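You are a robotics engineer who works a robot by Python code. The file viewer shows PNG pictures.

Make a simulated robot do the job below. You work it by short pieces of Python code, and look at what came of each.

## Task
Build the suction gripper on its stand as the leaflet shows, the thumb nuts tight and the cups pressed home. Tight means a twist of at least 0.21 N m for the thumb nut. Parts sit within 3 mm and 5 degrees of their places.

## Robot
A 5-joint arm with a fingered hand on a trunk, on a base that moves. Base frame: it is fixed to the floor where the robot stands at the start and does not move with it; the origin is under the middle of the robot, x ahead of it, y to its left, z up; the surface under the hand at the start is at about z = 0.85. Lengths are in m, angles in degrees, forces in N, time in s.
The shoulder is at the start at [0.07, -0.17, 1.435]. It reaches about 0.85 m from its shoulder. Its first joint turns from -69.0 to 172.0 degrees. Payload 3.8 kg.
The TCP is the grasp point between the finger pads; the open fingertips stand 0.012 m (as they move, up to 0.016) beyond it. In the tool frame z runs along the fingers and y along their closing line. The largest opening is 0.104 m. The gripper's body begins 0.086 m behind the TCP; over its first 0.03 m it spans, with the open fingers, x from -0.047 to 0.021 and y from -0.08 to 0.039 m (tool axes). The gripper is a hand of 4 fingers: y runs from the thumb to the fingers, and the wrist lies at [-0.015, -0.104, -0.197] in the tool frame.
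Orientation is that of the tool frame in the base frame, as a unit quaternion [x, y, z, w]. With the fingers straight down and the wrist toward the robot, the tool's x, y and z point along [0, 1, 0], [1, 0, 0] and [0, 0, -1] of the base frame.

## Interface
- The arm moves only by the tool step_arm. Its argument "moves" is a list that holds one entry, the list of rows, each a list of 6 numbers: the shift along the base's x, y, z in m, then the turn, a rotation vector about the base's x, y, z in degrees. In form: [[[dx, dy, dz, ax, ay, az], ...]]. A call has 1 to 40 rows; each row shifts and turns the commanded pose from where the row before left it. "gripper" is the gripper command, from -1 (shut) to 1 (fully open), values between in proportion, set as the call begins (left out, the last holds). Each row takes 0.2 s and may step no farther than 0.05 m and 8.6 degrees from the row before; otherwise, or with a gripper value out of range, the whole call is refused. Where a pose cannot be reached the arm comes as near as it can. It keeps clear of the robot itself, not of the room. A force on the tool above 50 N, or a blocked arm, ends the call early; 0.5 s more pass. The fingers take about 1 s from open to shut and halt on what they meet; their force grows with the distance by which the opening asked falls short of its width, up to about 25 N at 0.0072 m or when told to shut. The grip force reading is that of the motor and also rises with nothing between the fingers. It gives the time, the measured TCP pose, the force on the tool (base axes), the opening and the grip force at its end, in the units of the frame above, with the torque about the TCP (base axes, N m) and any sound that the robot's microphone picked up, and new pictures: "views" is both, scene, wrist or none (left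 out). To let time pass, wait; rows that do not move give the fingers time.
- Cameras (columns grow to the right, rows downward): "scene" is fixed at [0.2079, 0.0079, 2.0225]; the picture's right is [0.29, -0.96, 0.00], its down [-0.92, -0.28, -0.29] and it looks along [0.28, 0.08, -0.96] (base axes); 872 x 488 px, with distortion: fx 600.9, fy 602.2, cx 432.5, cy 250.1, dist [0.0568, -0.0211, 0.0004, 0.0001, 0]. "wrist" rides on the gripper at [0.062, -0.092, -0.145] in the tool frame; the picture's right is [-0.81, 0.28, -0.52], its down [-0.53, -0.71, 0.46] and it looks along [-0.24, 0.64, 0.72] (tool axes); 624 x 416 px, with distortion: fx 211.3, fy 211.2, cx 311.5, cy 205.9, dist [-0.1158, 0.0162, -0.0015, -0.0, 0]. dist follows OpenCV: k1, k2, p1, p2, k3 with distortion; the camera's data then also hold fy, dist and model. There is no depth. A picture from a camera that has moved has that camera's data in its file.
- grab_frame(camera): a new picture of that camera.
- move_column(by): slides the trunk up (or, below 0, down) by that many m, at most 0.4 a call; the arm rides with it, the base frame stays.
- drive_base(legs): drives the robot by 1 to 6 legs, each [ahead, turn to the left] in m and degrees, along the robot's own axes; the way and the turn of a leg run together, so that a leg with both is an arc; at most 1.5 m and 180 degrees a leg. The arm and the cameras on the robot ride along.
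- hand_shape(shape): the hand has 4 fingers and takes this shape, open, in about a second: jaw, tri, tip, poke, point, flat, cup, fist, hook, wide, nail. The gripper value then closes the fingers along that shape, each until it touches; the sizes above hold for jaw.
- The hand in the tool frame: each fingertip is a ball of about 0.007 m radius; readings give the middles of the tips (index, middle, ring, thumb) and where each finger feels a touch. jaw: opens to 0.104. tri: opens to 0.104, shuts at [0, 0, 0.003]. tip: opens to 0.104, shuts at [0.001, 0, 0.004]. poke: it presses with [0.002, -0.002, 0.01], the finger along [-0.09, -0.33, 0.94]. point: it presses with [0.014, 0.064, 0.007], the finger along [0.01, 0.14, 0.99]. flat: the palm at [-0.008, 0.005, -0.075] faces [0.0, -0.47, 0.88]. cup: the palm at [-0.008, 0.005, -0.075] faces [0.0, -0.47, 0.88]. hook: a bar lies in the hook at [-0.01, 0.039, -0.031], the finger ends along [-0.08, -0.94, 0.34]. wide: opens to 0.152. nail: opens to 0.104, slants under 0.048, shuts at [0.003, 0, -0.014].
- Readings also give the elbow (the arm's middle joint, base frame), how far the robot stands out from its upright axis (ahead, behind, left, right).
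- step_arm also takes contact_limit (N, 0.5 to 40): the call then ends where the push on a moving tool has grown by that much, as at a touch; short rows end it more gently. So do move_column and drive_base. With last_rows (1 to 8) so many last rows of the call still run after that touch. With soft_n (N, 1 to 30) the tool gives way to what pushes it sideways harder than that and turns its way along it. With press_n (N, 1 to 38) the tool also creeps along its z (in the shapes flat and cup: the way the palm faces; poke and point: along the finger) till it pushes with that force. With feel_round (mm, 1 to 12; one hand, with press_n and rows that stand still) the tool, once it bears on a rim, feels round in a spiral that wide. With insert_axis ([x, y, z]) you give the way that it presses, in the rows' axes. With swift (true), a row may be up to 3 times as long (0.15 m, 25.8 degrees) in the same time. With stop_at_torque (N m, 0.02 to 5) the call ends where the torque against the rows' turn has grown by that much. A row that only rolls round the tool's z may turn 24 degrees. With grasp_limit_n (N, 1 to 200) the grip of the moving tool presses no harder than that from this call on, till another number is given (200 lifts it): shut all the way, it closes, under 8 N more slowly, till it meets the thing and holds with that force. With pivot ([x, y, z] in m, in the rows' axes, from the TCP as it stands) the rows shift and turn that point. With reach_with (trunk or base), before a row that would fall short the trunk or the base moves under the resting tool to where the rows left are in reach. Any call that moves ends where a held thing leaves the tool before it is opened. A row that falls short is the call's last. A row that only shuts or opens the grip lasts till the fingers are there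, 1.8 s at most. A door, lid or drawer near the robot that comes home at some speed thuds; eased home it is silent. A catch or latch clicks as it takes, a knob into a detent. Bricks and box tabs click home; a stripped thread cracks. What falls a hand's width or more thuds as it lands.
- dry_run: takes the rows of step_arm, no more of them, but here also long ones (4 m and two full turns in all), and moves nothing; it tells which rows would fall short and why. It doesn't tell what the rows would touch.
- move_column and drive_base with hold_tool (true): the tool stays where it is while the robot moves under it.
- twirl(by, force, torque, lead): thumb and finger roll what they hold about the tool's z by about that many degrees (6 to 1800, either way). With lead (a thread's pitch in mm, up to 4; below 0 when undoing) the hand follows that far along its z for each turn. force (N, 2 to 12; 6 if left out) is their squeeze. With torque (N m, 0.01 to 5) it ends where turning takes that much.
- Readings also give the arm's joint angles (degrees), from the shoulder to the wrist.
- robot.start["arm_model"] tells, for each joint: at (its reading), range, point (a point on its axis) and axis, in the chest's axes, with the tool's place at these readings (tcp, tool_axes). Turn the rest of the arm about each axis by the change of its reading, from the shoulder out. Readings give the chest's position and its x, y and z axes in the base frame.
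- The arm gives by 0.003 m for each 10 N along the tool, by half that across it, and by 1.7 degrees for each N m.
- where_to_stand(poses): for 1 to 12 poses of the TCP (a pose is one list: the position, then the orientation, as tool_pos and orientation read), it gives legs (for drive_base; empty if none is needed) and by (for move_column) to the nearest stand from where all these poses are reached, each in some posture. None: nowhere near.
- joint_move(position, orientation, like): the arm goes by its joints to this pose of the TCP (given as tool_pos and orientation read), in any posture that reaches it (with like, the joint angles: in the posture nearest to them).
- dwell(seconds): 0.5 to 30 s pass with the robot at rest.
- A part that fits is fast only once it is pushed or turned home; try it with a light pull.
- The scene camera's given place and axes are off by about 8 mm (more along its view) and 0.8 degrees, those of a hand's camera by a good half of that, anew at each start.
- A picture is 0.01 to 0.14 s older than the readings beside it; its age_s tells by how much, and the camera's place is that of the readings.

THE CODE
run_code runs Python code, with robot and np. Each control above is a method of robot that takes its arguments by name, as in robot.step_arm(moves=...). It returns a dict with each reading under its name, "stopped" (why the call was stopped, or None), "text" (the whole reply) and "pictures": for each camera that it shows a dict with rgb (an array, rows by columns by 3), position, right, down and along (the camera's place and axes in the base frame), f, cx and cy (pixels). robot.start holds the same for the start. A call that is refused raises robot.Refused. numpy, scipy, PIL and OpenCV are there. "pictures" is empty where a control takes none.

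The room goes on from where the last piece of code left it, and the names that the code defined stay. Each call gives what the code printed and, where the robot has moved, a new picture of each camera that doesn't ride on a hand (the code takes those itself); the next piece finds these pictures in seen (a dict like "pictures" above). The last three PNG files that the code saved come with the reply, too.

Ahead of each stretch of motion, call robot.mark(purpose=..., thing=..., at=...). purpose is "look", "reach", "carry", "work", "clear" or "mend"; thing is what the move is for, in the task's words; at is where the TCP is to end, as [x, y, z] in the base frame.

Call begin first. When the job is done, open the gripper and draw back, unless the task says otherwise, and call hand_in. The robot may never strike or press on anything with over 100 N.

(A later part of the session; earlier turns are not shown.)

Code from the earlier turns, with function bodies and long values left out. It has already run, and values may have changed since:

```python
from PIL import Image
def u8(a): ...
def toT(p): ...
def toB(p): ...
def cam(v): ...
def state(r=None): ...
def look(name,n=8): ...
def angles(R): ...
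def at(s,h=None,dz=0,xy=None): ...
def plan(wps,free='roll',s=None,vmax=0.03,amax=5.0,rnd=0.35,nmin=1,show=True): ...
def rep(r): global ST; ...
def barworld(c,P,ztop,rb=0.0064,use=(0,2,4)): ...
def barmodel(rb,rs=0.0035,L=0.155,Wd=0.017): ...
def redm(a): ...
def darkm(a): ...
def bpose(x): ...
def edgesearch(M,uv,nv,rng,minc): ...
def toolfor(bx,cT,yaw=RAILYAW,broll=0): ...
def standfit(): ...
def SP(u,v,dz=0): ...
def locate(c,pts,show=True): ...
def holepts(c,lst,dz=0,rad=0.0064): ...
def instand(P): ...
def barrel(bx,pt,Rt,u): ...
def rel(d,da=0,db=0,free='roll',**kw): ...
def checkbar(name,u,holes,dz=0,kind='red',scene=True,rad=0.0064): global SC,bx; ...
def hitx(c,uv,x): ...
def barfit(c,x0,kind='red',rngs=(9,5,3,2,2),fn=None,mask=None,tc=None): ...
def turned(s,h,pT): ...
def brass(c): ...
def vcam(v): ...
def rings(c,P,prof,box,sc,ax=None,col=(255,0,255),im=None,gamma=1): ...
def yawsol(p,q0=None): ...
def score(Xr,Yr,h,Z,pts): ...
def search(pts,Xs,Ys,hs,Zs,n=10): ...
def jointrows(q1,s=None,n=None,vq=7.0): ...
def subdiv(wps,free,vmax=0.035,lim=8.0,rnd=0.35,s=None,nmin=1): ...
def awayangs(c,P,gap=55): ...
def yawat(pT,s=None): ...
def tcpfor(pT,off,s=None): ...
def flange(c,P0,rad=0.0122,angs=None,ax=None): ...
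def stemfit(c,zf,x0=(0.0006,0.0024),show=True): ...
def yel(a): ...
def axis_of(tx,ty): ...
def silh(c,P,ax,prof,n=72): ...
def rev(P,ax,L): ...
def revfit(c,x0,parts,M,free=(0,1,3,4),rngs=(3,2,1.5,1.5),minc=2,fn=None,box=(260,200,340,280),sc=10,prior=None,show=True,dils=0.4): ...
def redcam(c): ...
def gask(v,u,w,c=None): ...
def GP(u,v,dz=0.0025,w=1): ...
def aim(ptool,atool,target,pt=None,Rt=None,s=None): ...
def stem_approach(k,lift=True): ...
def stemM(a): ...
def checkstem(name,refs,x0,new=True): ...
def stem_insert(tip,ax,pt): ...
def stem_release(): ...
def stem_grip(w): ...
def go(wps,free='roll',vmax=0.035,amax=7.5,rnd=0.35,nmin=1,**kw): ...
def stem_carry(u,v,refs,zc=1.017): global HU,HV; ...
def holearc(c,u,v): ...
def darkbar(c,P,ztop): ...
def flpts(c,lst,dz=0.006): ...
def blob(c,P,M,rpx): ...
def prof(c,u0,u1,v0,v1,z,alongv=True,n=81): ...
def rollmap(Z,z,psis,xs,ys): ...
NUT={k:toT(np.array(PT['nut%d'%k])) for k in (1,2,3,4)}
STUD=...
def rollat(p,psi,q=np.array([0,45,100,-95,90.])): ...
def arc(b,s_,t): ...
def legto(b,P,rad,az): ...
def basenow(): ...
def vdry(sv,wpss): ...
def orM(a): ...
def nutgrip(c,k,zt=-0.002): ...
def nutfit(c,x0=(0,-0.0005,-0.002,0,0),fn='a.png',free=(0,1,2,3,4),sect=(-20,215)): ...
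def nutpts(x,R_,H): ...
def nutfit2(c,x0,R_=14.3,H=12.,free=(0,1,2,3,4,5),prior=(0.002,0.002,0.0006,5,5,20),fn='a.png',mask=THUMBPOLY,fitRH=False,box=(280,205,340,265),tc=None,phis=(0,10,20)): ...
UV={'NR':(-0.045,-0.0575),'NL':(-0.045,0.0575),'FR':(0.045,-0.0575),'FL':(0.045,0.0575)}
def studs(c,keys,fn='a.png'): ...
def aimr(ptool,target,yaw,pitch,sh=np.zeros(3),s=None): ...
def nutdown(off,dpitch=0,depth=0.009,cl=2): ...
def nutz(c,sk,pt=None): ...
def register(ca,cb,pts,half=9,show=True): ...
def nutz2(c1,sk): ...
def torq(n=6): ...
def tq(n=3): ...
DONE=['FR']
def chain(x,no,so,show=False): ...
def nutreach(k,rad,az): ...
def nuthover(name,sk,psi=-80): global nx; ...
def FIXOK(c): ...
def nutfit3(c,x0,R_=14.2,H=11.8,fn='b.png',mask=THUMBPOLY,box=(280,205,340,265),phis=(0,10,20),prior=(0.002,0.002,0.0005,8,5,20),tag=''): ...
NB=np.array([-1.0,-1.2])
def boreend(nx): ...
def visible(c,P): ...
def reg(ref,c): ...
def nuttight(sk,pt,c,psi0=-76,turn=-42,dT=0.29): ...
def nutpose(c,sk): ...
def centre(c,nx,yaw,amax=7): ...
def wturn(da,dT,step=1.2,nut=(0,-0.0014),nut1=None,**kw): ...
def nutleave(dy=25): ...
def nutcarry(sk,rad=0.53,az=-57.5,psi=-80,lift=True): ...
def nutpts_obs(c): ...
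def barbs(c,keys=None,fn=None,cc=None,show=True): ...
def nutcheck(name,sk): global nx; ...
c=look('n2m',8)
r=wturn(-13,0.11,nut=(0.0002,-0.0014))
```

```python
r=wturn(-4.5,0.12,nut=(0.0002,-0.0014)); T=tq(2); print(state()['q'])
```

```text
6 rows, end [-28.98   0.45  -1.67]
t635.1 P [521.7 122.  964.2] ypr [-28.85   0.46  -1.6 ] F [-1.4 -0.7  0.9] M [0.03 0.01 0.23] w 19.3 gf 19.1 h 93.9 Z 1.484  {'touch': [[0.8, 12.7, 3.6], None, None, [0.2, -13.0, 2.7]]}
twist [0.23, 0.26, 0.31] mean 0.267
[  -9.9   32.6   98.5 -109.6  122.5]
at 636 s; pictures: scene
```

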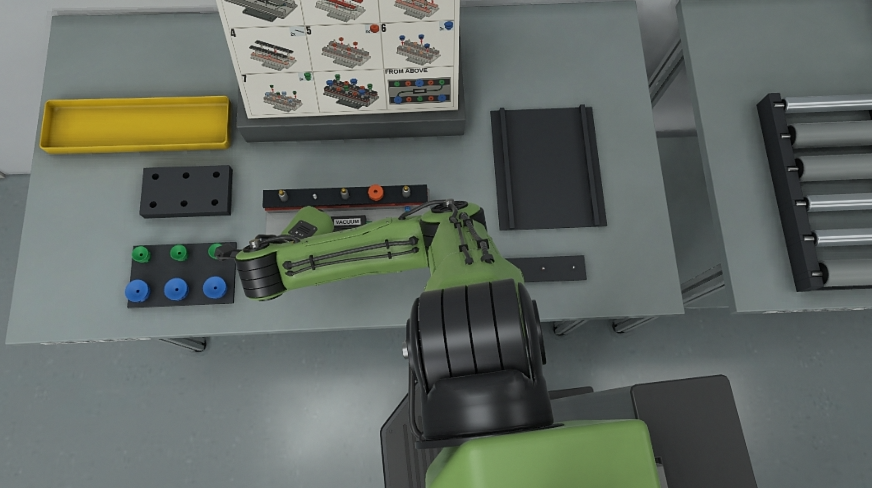

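```python
v=[]
for i in range(5):
    g=robot.dwell(seconds=0.5); v.append(g['ft_torque'][2])
print(v,np.mean(v)); r=rep(g)
```

```text
[0.27, 0.25, 0.28, 0.3, 0.25] 0.27
t638.7 P [521.3 121.4 964. ] ypr [-29.     0.4   -1.62] F [-2.8 -0.4 -0.2] M [0.03 0.04 0.25] w 19.6 gf 19.0 h 93.9 Z 1.484  {'mean force': [-1.87, -1.22, 0.05], 'touch': [[2.2, 12.7, 4.5], None, None, [0.7, -12.6, 2.7]]}
at 639 s; pictures: scene
```

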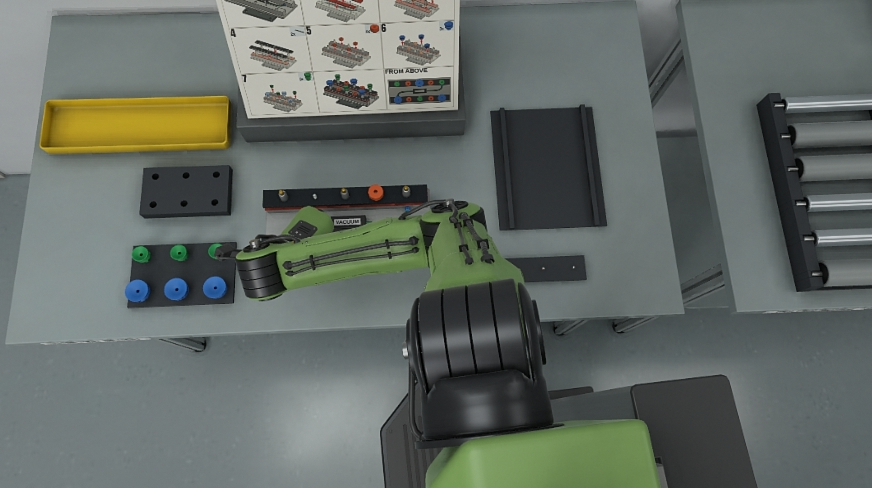

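```python
DONE.append('NL')
b0=basenow()
for rad,az in ((0.395,-50),(0.395,-45),(0.39,-40),(0.385,-50),(0.41,-45)):
    l,b=legto(b0,NUT[1],rad,az); l2,b2=legto(b,STUD['FL'],0.535,-57.5); e=at(state(),h=b[2],xy=b[:2])
    print(rad,az,l.round(3),b.round(3),'yaw',round(yawat([*NUT[1][:2],0.872],e)),'|',l2.round(3),b2.round(3))
r=nutleave(dy=45)
```

```text
0.395 -50 [ -0.056 -36.206] [ 0.082 -0.247 57.68 ] yaw 46 | [ 0.145 25.753] [ 0.13  -0.112 83.433]
0.395 -45 [ -0.049 -42.213] [ 0.081 -0.24  51.673] yaw 40 | [ 0.136 32.26 ] [ 0.132 -0.116 83.933]
0.39 -40 [ -0.032 -49.723] [ 0.084 -0.223 44.163] yaw 34 | [ 0.116 40.258] [ 0.134 -0.12  84.421]
0.385 -50 [ -0.023 -40.706] [ 0.089 -0.216 53.18 ] yaw 42 | [ 0.112 30.325] [ 0.13  -0.112 83.505]
0.41 -45 [ -0.092 -36.559] [ 0.073 -0.282 57.327] yaw 44 | [ 0.178 26.537] [ 0.131 -0.115 83.864]
t640.0 P [521.8 122.5 962.6] ypr [-29.43   0.38  -1.65] F [0.5 0.2 0. ] M [-0.   -0.01  0.01] w 44.5 gf 0.1 h 93.9 Z 1.483  {'mean force': [-0.38, -0.34, -0.15]}
t642.1 P [ 501.7  116.2 1016. ] ypr [15.58 -0.09 -1.82] F [-0.5 -0.1 -0.1] M [0.01 0.01 0.02] w 44.7 gf 0.0 h 93.9 Z 1.484
at 642 s; pictures: scene
```

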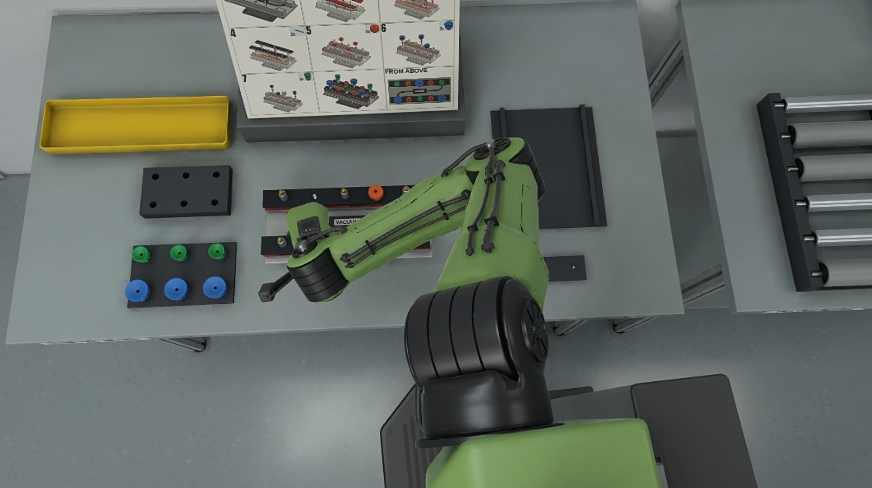

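```python
c=nutreach(1,0.39,-48)
r=nutgrip(c,1)
c=look('n1g',8); nx=nutfit3(c,[0,-0.0015,-0.0022,-1,-1.2,0],fn='a.png')
```

```text
[ -0.036  -41.0313] [ 0.0847 -0.2274 52.8546]
t644.5 P [ 595.4 -262.9 1016. ] ypr [-25.63  -0.09  -1.7 ] F [0.2 0.6 0.3] M [0.02 0.02 0.02] w 44.7 gf 0.1 h 52.7 Z 1.485  
t647.7 P [ 473.3 -192.7  899.8] ypr [41.07  0.    0.28] F [0.3 0.2 1.3] M [-0.02 -0.02 -0.01] w 44.7 gf 0.2 h 52.7 Z 1.484  
to go [  0.9  -0.9 -28. ] 5.8 0.03
t649.5 P [ 474.8 -195.9  870.4] ypr [41.3   0.   -0.12] F [ 0.1  0.9 -0.1] M [-0.01 -0.02  0.04] w 44.7 gf 0.1 h 52.7 Z 1.483  
t651.2 P [ 475.2 -195.3  871.3] ypr [41.3   0.   -0.12] F [1.1 1.3 0.3] M [ 0.03 -0.01  0.  ] w 22.8 gf 3.2 h 52.7 Z 1.484  {'mean force': [0.32, 0.3, 0.05], 'touch': [[1.5, 13.0, 3.7], None, None, [-0.5, -15.2, 2.5]]}
[[0.0003, 0.0173, 0.0039], [-0.0097, -0.0044, -0.0525], [-0.0255, -0.0076, -0.0605], [0.0003, -0.0198, 0.0025]]
 nut top [ 0.89 -1.23 -1.85] tilt [-1.6  0.5] phi 6 dil [-0.19 -0.07] n 62 med 0.05
at 651 s; pictures: scene, b.png, a.png
```

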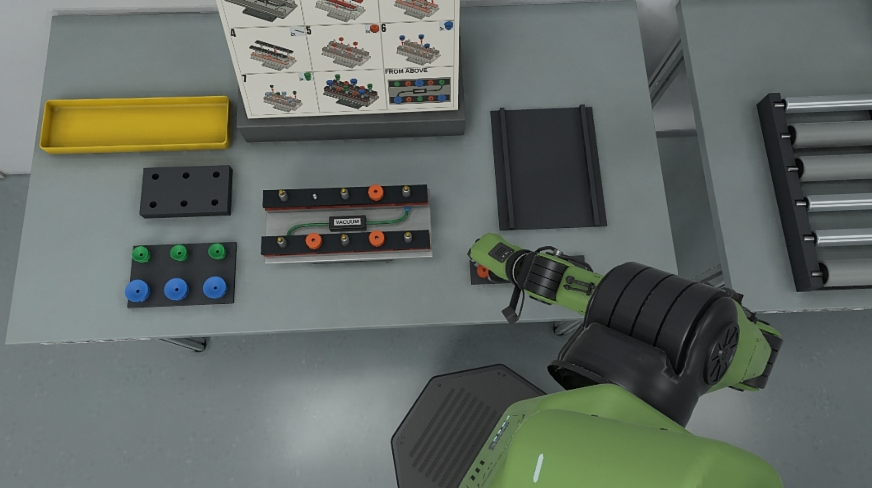

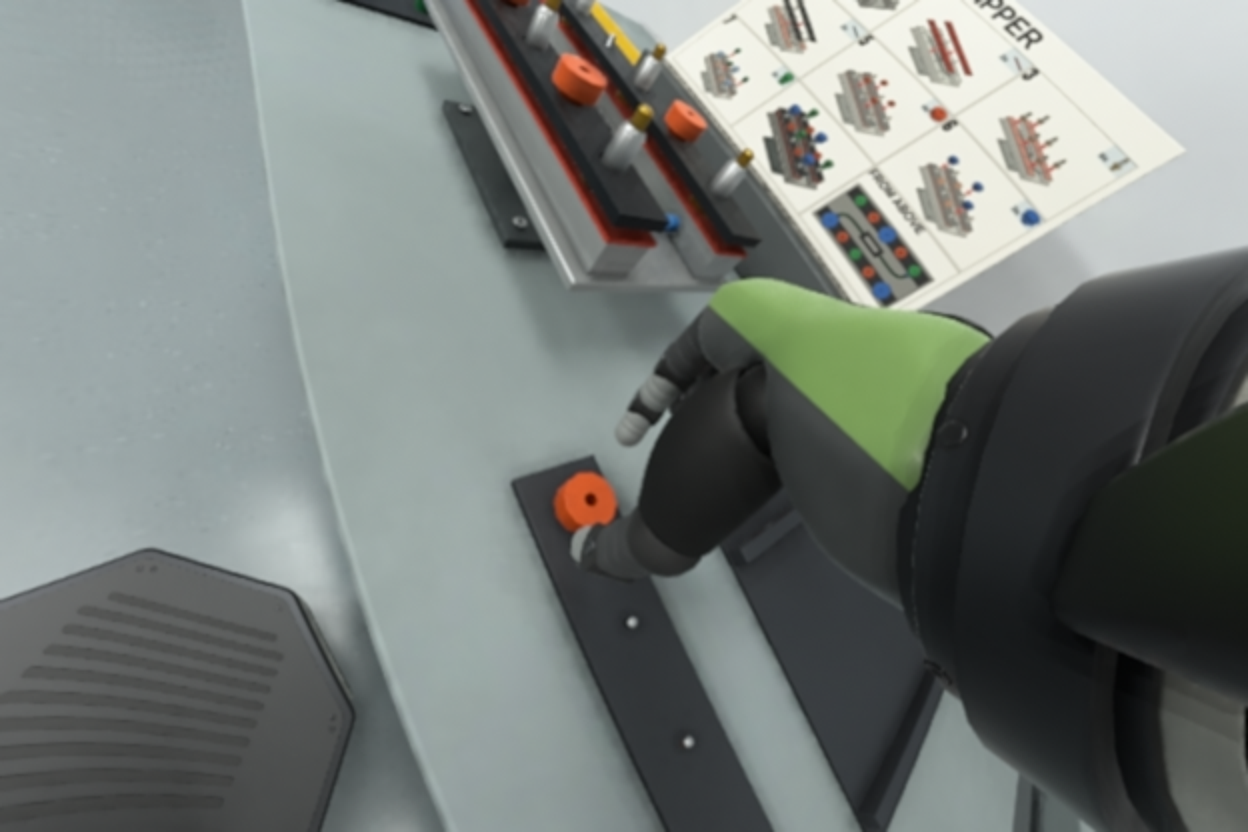

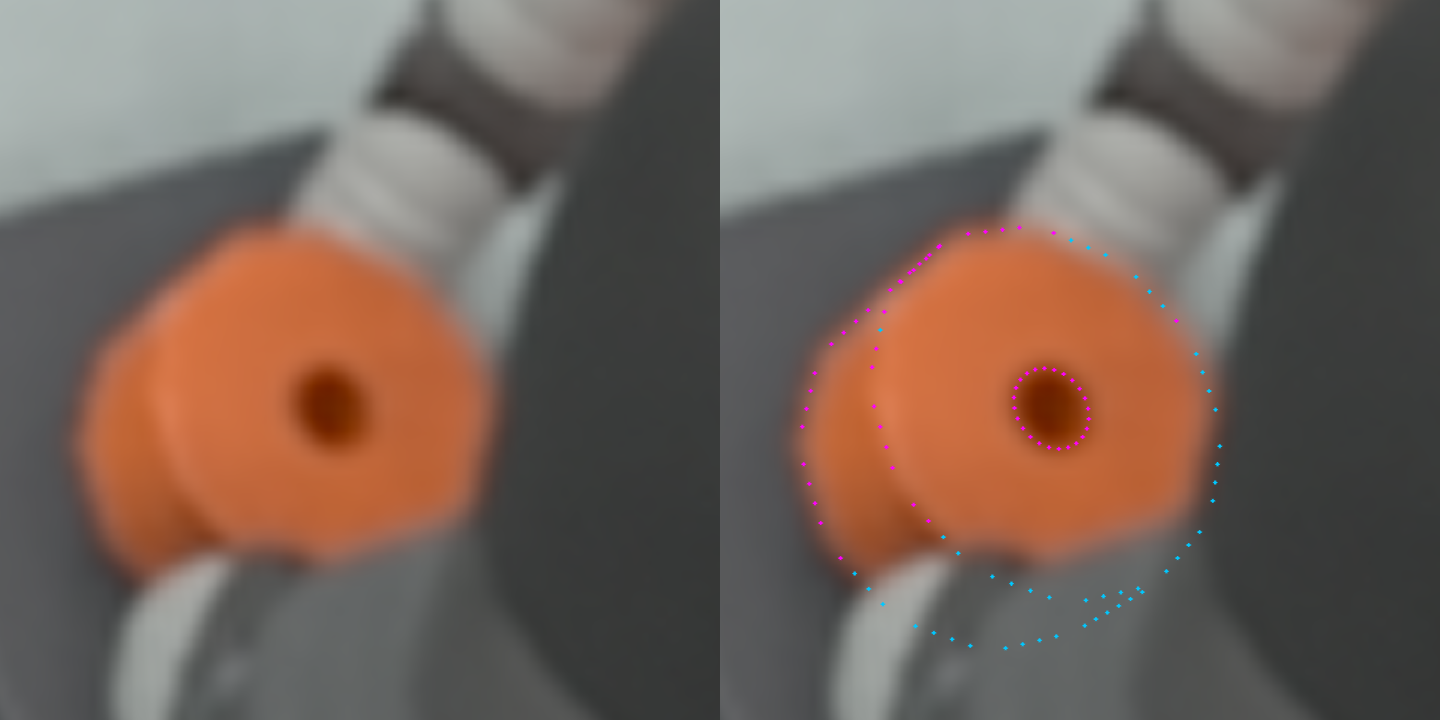

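```python
r=nutcarry('FL',rad=0.535)
c=look('n1d',8); nx=nutfit3(c,[0,-0.0015,-0.0022,nx[3],-1.2,0])
c1,pt,Rt=locate(c,nutpts_obs(c)+studs(c,['FL'],fn=None)+barbs(c,fn='a.png'))
ax=nx[3:5]-NB; print(ax,boreend(nx))
Image.fromarray(u8(c['rgb'])).resize((1248,832)).save('c.png')
```

```text
t654.6 P [ 619.  -273.1 1012.6] ypr [-27.11   0.04  -3.8 ] F [0.2 0.2 0. ] M [-0.01  0.   -0.01] w 22.9 gf 2.8 h 52.7 Z 1.484  {'touch': [[1.3, 13.1, 3.7], None, None, [-0.1, -15.2, 3.1]]}
[ 0.1234 31.1099] [ 0.1313 -0.1153 83.8509]
t656.9 P [ 612.8  121.8 1012.4] ypr [ 3.75  0.08 -3.83] F [ 0.1 -0.3  0.5] M [ 0.    0.   -0.01] w 22.9 gf 2.8 h 83.5 Z 1.483  {'touch': [[1.1, 13.0, 4.5], None, None, [-1.7, -15.3, 2.3]]}
 nut top [ 0.71 -1.35 -2.03] tilt [-2.9 -0.2] phi 6 dil [-0.33  0.01] n 50 med 0.05
nut FR [-0.22 -0.48  0.  ] 0.06
nut NR [-0.18 -0.81  0.  ] 0.06
nut NL [-0.18 -0.42  0.  ] 0.04
stud FL [ 0.44 -0.67 -0.  ]
barb NL [-0.25 -0.07  0.  ]
barb NC [-0.04 -0.14  0.  ]
barb FL [ 1.4  -0.53  0.  ]
locate: shift [ 0.24  0.24 -0.83] rot [-0.06  0.03  0.03] res px [ 0.25 -0.17 -0.08  0.03 -0.07 -0.1  -0.3   0.01  0.18 -0.17  0.41  0.39 -0.93  0.54]
[-1.8957  0.965 ] [ 0.0002 -0.0011  0.014 ]
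at 657 s; pictures: scene, b.png, a.png, c.png
```

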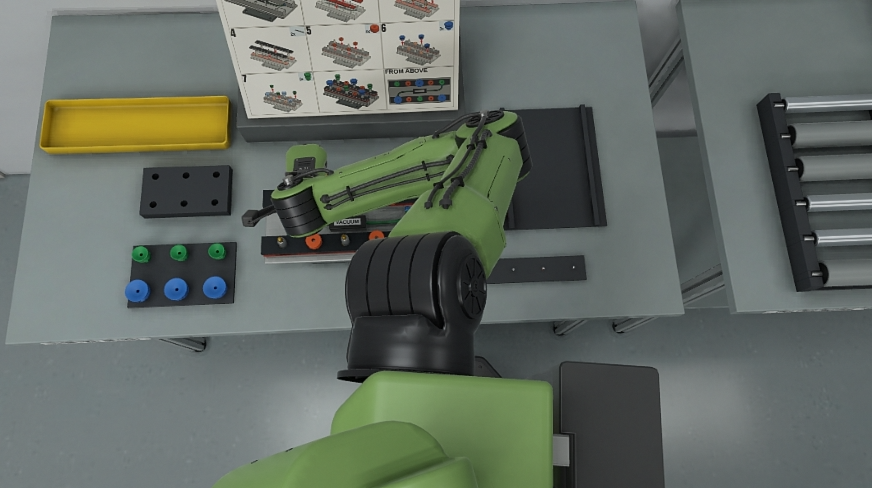

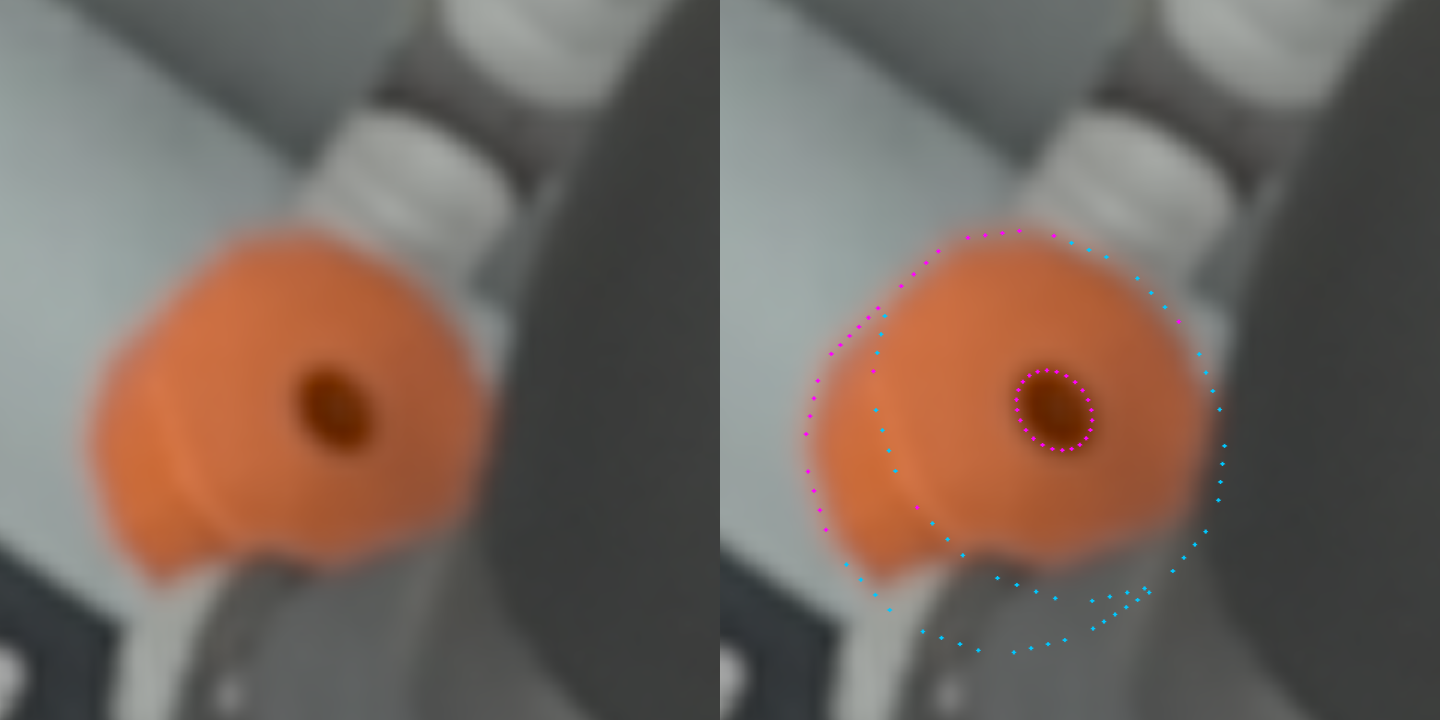

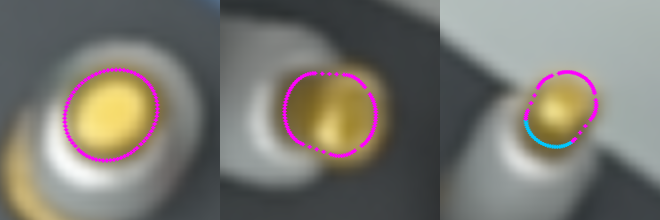

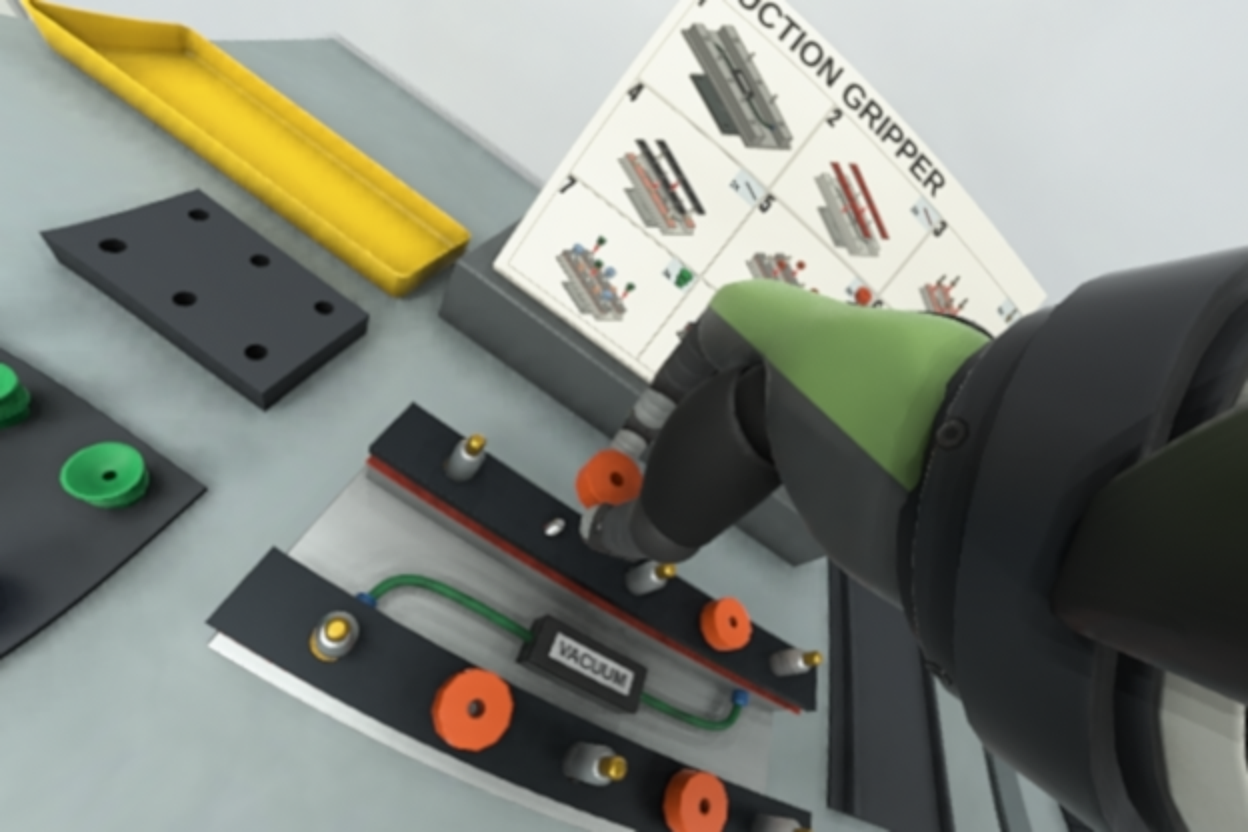

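```python
w=aimr(boreend(nx),SP(*UV['FL'],0.0305),basenow()[2]-80,-0.5*ax[0],toT(pt-c['tp'])); print(np.round(w,4))
r=go([w],vmax=0.012); assert not r['stopped']
c,c1,pt,off=nutcheck('n1e','FL')
```

```text
[0.6114 0.1215 0.9771 3.4676 0.9479]
t658.4 P [611.8 120.1 977.2] ypr [ 3.76  0.75 -0.82] F [-0.1 -0.9  0.3] M [ 0.02 -0.02 -0.03] w 20.9 gf 3.0 h 83.5 Z 1.483  {'touch': [[1.2, 12.9, 4.5], None, None, [-0.4, -14.5, 2.6]]}
 nut top [ 1.71 -2.5  -2.51] tilt [-0.1  1.2] phi 8 dil [-0.38  0.04] n 57 med 0.08
nut NL [ 0.07 -0.41  0.  ] 0.06
barb NL [-0.09  0.01  0.  ]
barb NC [ 0.24 -0.21  0.  ]
barb FL [ 0.51 -0.73  0.  ]
locate: shift [-0.08  0.28 -0.07] rot [-0.01  0.01 -0.  ] res px [-0.13 -0.11  0.65 -0.    0.07  0.29 -0.71 -0.04]
bore end rel. stud top [-0.93  0.25  5.97] lean [3.1 1.8]
at 658 s; pictures: scene, b.png, a.png
```

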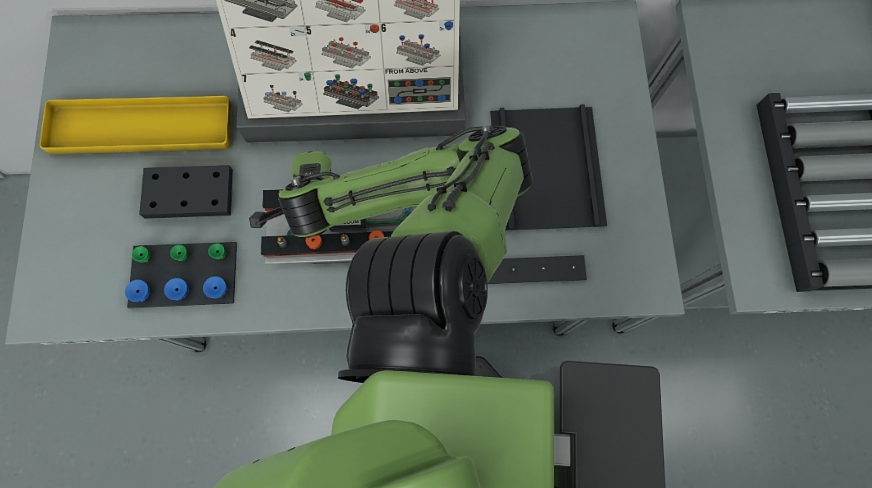

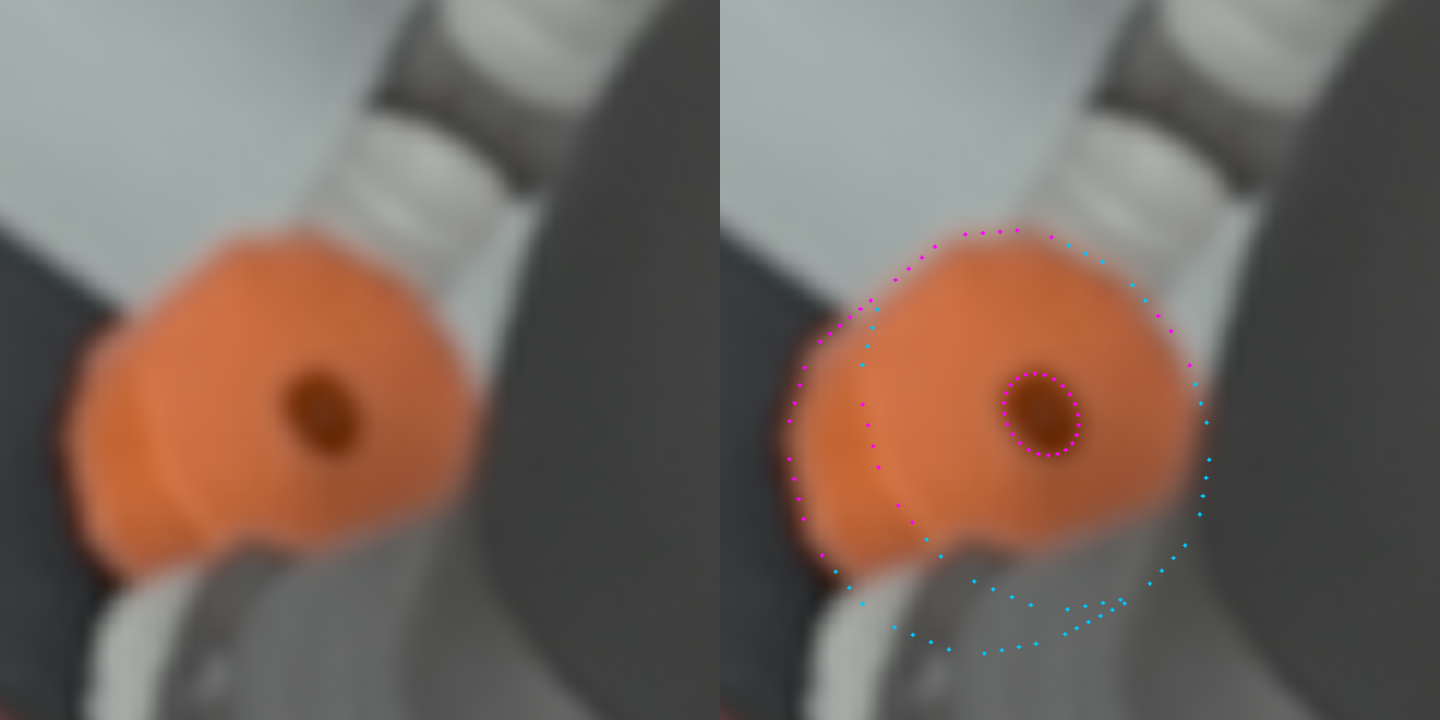

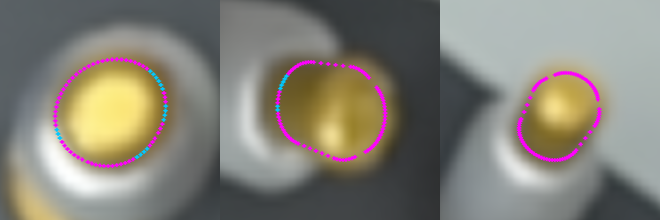

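```python
r=nutdown(np.array([-0.0005,0.0,0]),-0.7,depth=0.012,cl=2.5)
c,c1,pt,off=nutcheck('n1f','FL'); o=nutz2(c1,'FL')
```

```text
t661.0 P [612.5 120.6 967.7] ypr [ 3.24  0.2  -0.16] F [-0.4  0.3  1.5] M [0.02 0.03 0.02] w 20.8 gf 4.0 h 83.5 Z 1.483 STOP stopped in row 11: the force on the tool changed by as much as was asked; the commanded pose now lies on the row's line, as far along as the tool got {'touch': [[0.9, 13.0, 4.6], None, None, [0.5, -14.7, 2.8]], 'stopped in row 11': "the force on the tool changed by as much as was asked; the commanded pose now lies on the row's line, as far along as the tool got"}
 nut top [ 1.7  -1.9  -2.45] tilt [-0.1 -0.7] phi 7 dil [-0.24  0.02] n 60 med 0.06
nut NL [ 0.1  -0.34  0.  ] 0.03
barb NL [ 0.21 -0.21  0.  ]
barb NC [ 0.26 -0.4   0.  ]
barb FL [ 0.38 -0.71  0.  ]
locate: shift [-0.17  0.35 -0.09] rot [ 0.01 -0.01  0.03] res px [ 0.05 -0.13  0.14  0.07 -0.05  0.18 -0.46 -0.18]
bore end rel. stud top [-0.45  0.73 -3.26] lean [0.7 1.2]
nut top over rail [ 0.03  0.07 37.9 ] 0.04
at 661 s; pictures: scene, b.png, a.png
```

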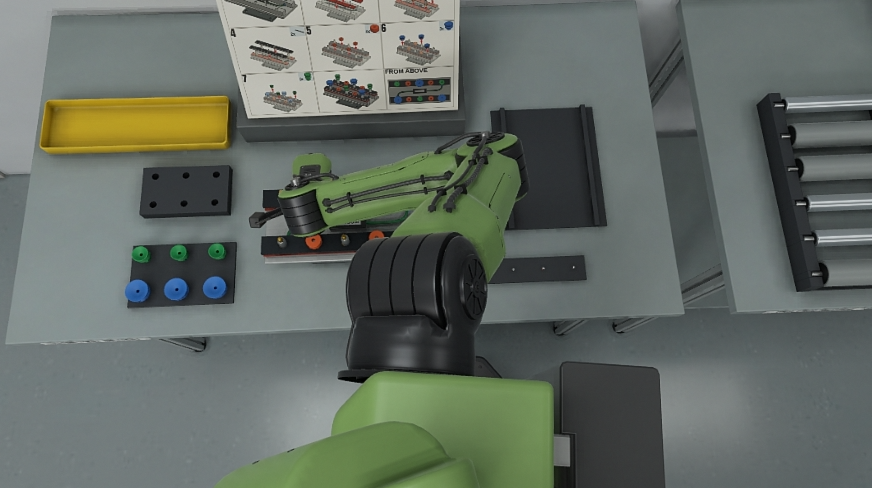

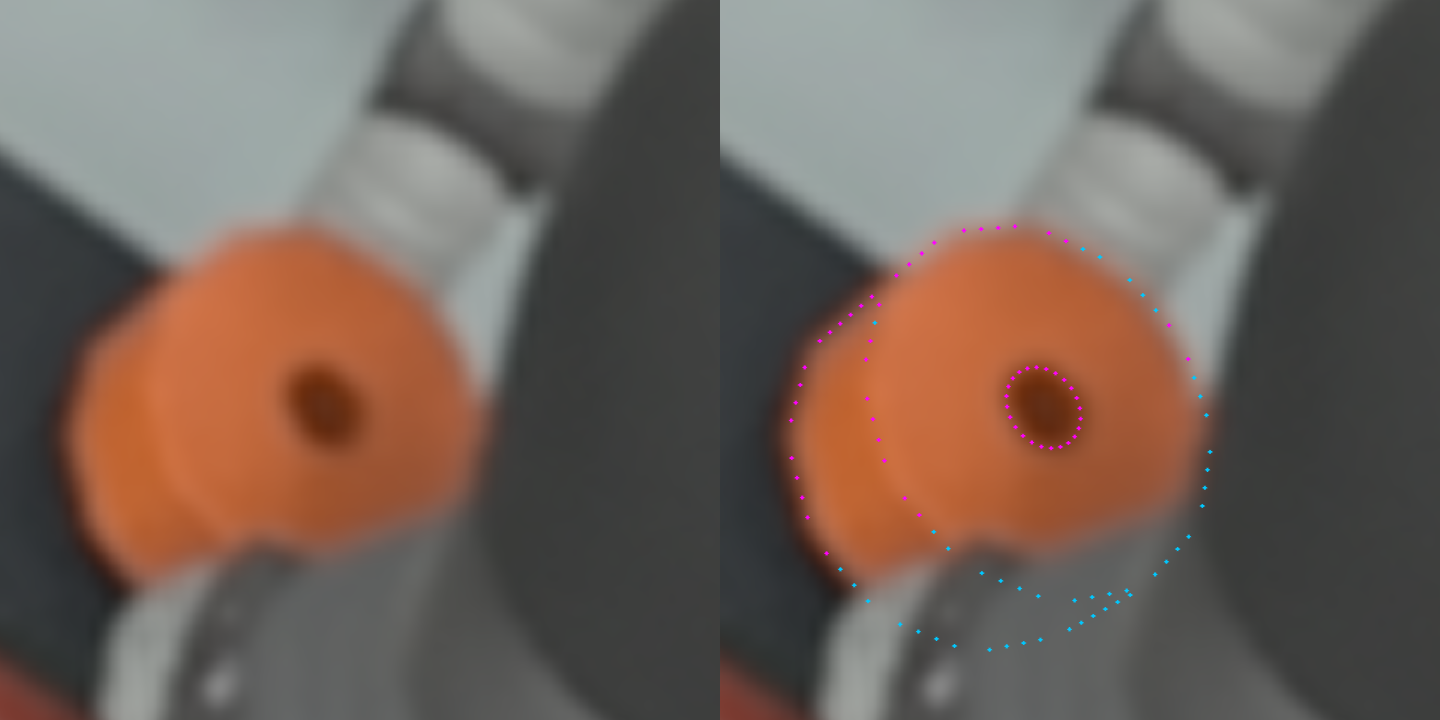

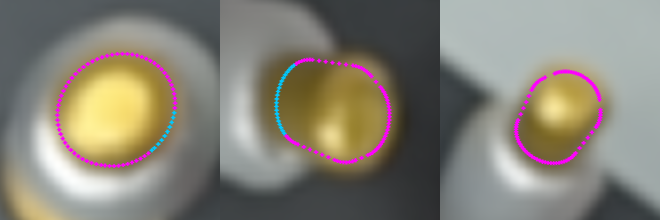

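```python
robot.mark(purpose='work',thing='thumb nut',at=toB(SP(*UV['FL'],0.033)).tolist())
r=rep(robot.twirl(by=1060,force=6,torque=0.09,lead=1.25))
c=look('n1k',8); c1,pt,Rt=locate(c,nutpts_obs(c)+barbs(c,show=False)); nutz2(c1,'FL'); nx=nutpose(c,'FL')
```

```text
t714.5 P [612.4 119.5 963.9] ypr [3.32 0.17 0.13] F [0.1 0.1 0.2] M [-0.   -0.01  0.03] w 30.0 gf 0.1 h 83.5 Z 1.483  {'fingers rolled': 1057.0, 'strokes': 27}
nut NL [-0.21 -0.95  0.  ] 0.04
locate: shift [0.12 0.96 0.09] rot [ 0.   -0.02  0.06] res px [-0.08 -0.23  0.29  0.14  0.03  0.13 -0.38 -0.2 ]
nut top over rail [ 0.04  0.08 34.01] 0.06
 nut top [ 2.23 -1.87 -1.89] tilt [-0.1 -0.1] phi 4 dil [-0.2   0.06] n 76 med 0.05
at 714 s; pictures: scene, b.png
```

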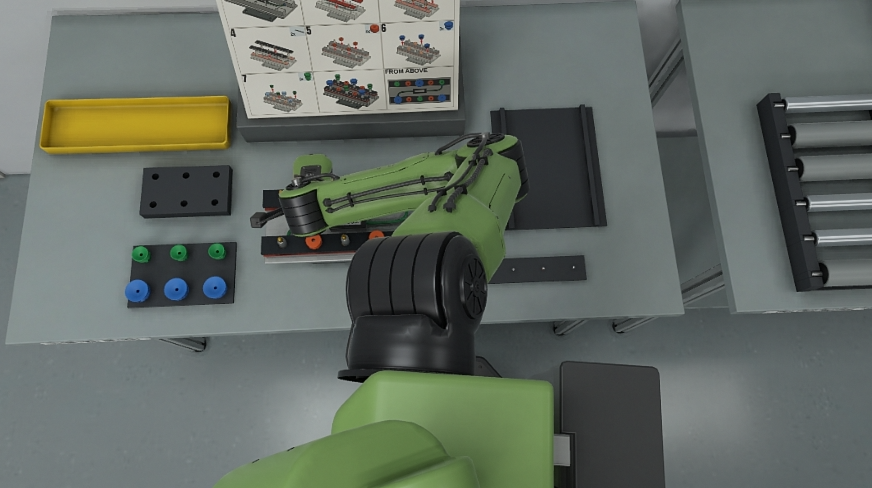

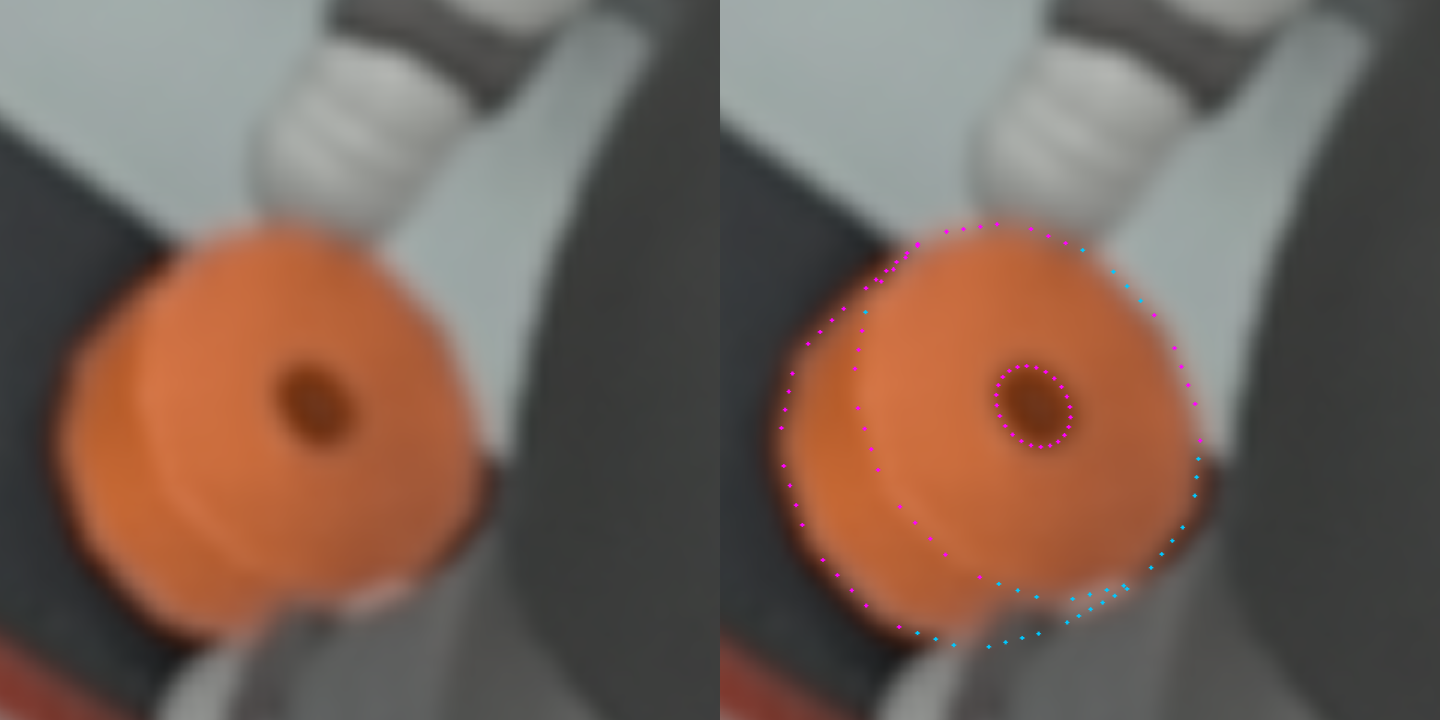

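```python
r=rel([-0.5,1.7,0],da=2,nmin=2)
r=rep(robot.twirl(by=200,force=6,torque=0.09,lead=1.25)); print(r['fingertips'])
c=look('n1l',8); c1,pt,Rt=locate(c,nutpts_obs(c)+barbs(c,show=False)); nutz2(c1,'FL'); nx=nutpose(c,'FL')
```

```text
t715.5 P [612.3 122.2 963.9] ypr [5.53 0.04 0.14] F [0.9 0.3 0.1] M [ 0.01 -0.04  0.01] w 31.0 gf 0.1 h 83.5 Z 1.483  
t728.7 P [612.7 121.9 963.9] ypr [5.55 0.05 0.11] F [-1.9 -0.9 -1.3] M [ 0.    0.   -0.04] w 21.6 gf 3.8 h 83.5 Z 1.483 STOP the wrist has no room to roll {'mean force': [-0.82, -0.76, -0.02], 'touch': [[2.5, 13.0, 4.3], None, None, [0.2, -14.8, 3.1]], 'fingers rolled': 68.0, 'strokes': 2}
[[-0.0002, 0.0178, 0.0039], [-0.0097, -0.0035, -0.055], [-0.0256, -0.0068, -0.0624], [0.0002, -0.0213, 0.0035]]
nut NL [ 0.02 -0.21  0.  ] 0.04
locate: shift [-0.07  0.12 -0.17] rot [ 0.   -0.01  0.01] res px [-0.03 -0.14  1.17  0.07 -0.02  0.32 -0.47 -0.22]
nut top over rail [ 0.08  0.17 34.04] 0.06
 nut top [ 1.17 -2.25 -2.79] tilt [-0.5 -0.6] phi 28 dil [-0.25  0.03] n 67 med 0.08
at 729 s; pictures: scene, b.png
```

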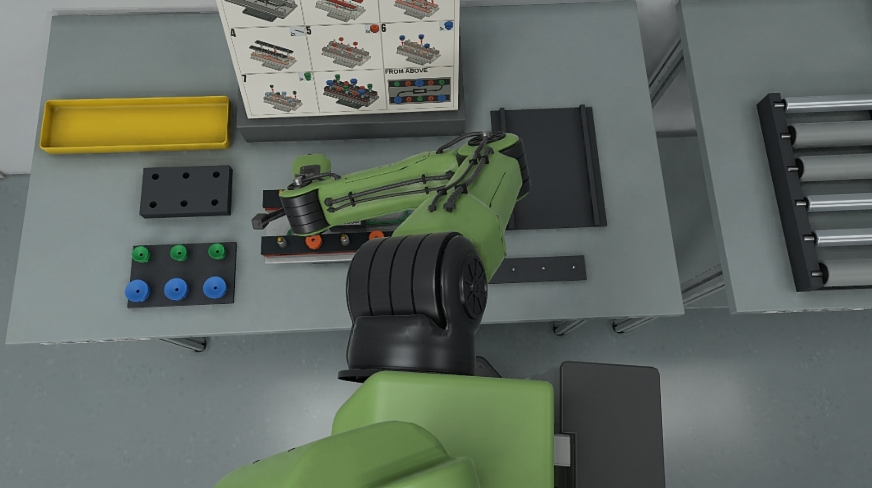

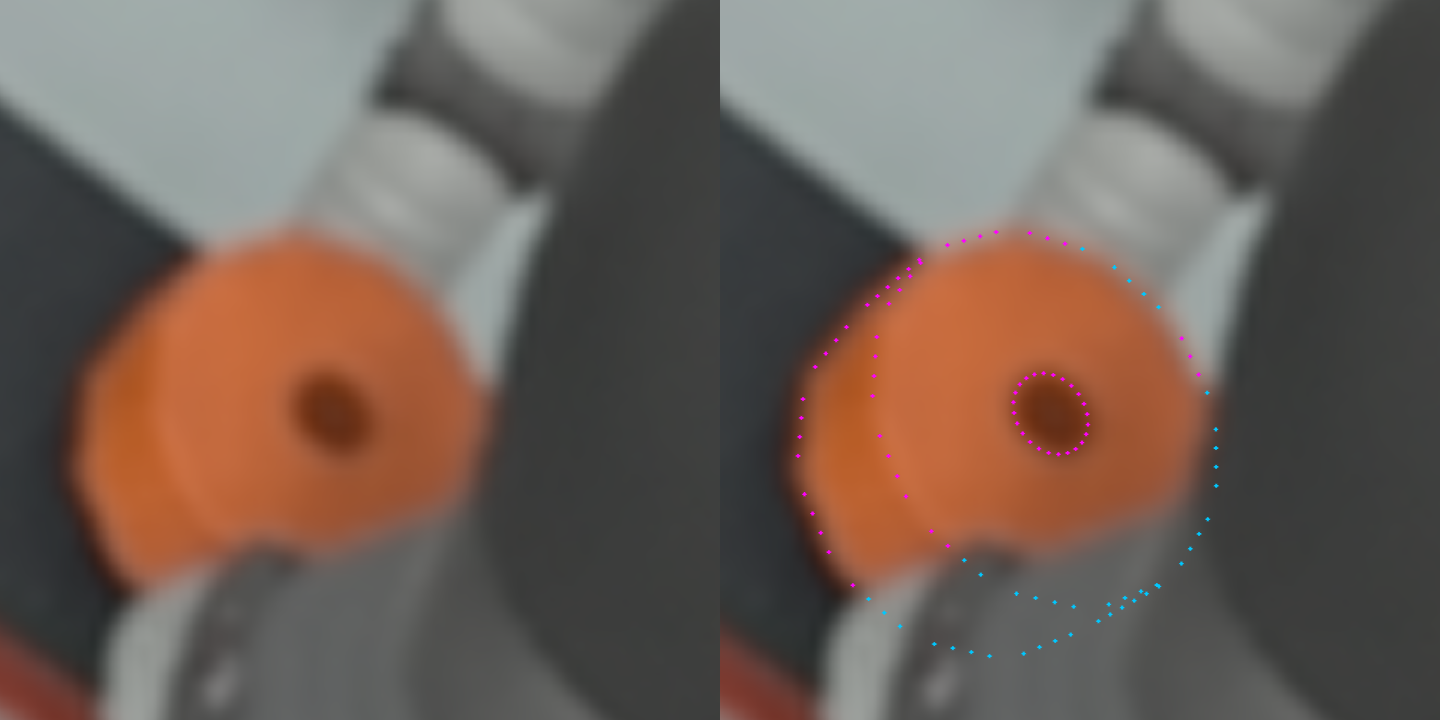

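```python
r=wturn(-28,0.32,nut=(0.0008,-0.0016),nut1=(0.0002,-0.0014),gripper=-1,grasp_limit_n=19); tq(1)
c=look('n1m',8); nx=nutfit3(c,np.r_[0,-0.0014,-0.0017,-1,-1.2,0])
```

```text
26 rows, end [-22.47   0.16  -0.18]
t736.0 P [612.1 121.  964.3] ypr [-21.96  -0.15  -0.24] F [-2.8 -1.1 -0.7] M [-0.   -0.03  0.24] w 19.0 gf 18.7 h 83.5 Z 1.483  {'touch': [[1.9, 12.2, 3.6], None, None, [0.8, -13.2, 2.9]]}
twist [0.24, 0.2] mean 0.220
 nut top [ 1.36 -2.11 -2.44] tilt [-0.2 -1.3] phi 8 dil [-0.2   0.06] n 59 med 0.09
at 737 s; pictures: scene, b.png
```

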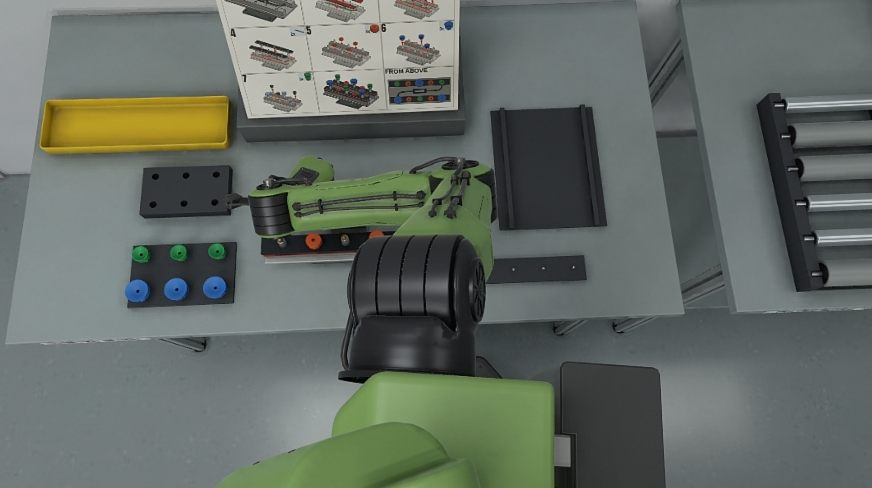

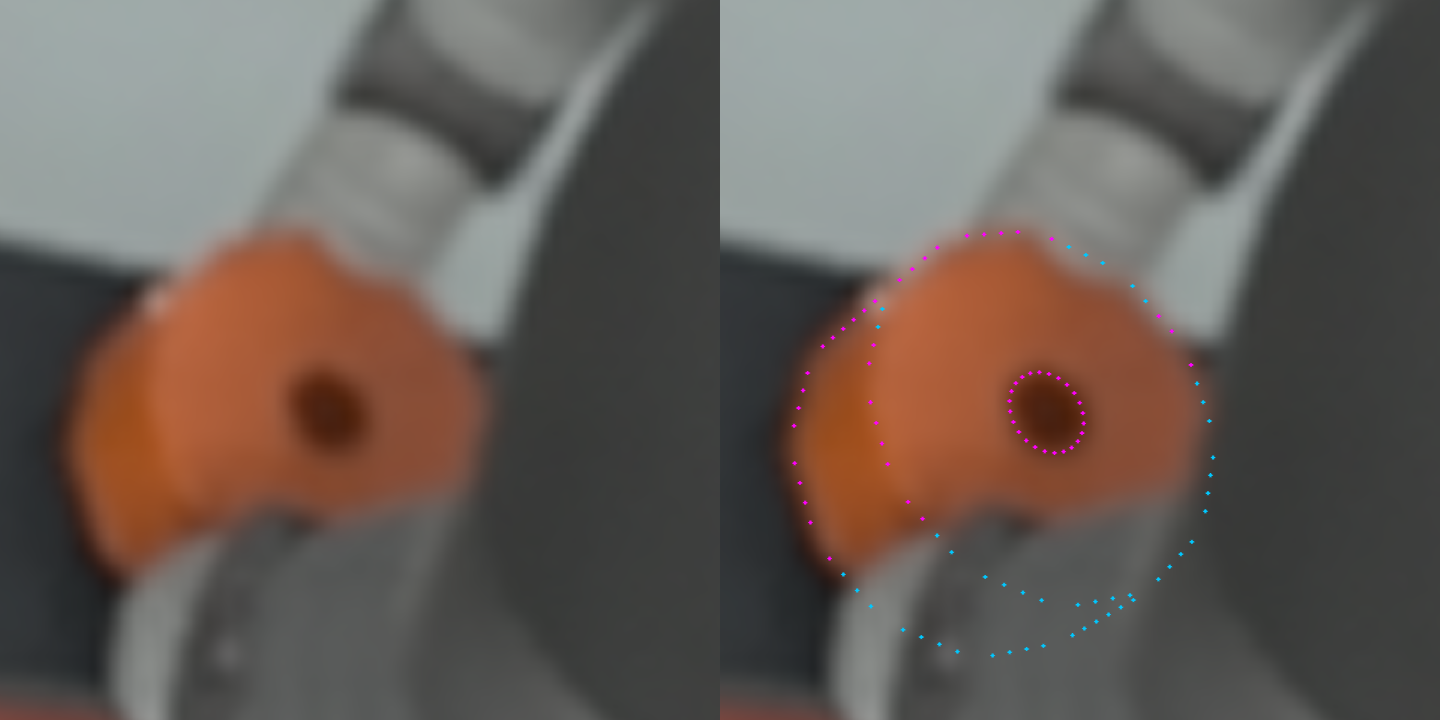

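```python
r=wturn(-18,0.13,nut=(0.001,-0.0016),nut1=(0.0004,-0.0014)); T=tq(4); print(state()['q'])
```

```text
18 rows, end [-39.98  -0.15  -2.25]
t740.3 P [611.3 120.2 964.7] ypr [-39.96   0.11  -2.16] F [-4.4 -2.4 -0.1] M [0.01 0.02 0.28] w 19.5 gf 18.7 h 83.5 Z 1.484  {'touch': [[3.0, 12.2, 3.9], None, None, [1.1, -14.2, 3.1]]}
twist [0.28, 0.28, 0.3, 0.28, 0.28] mean 0.284
[  -9.1   32.7   97.3 -110.   122.4]
at 742 s; pictures: scene
```

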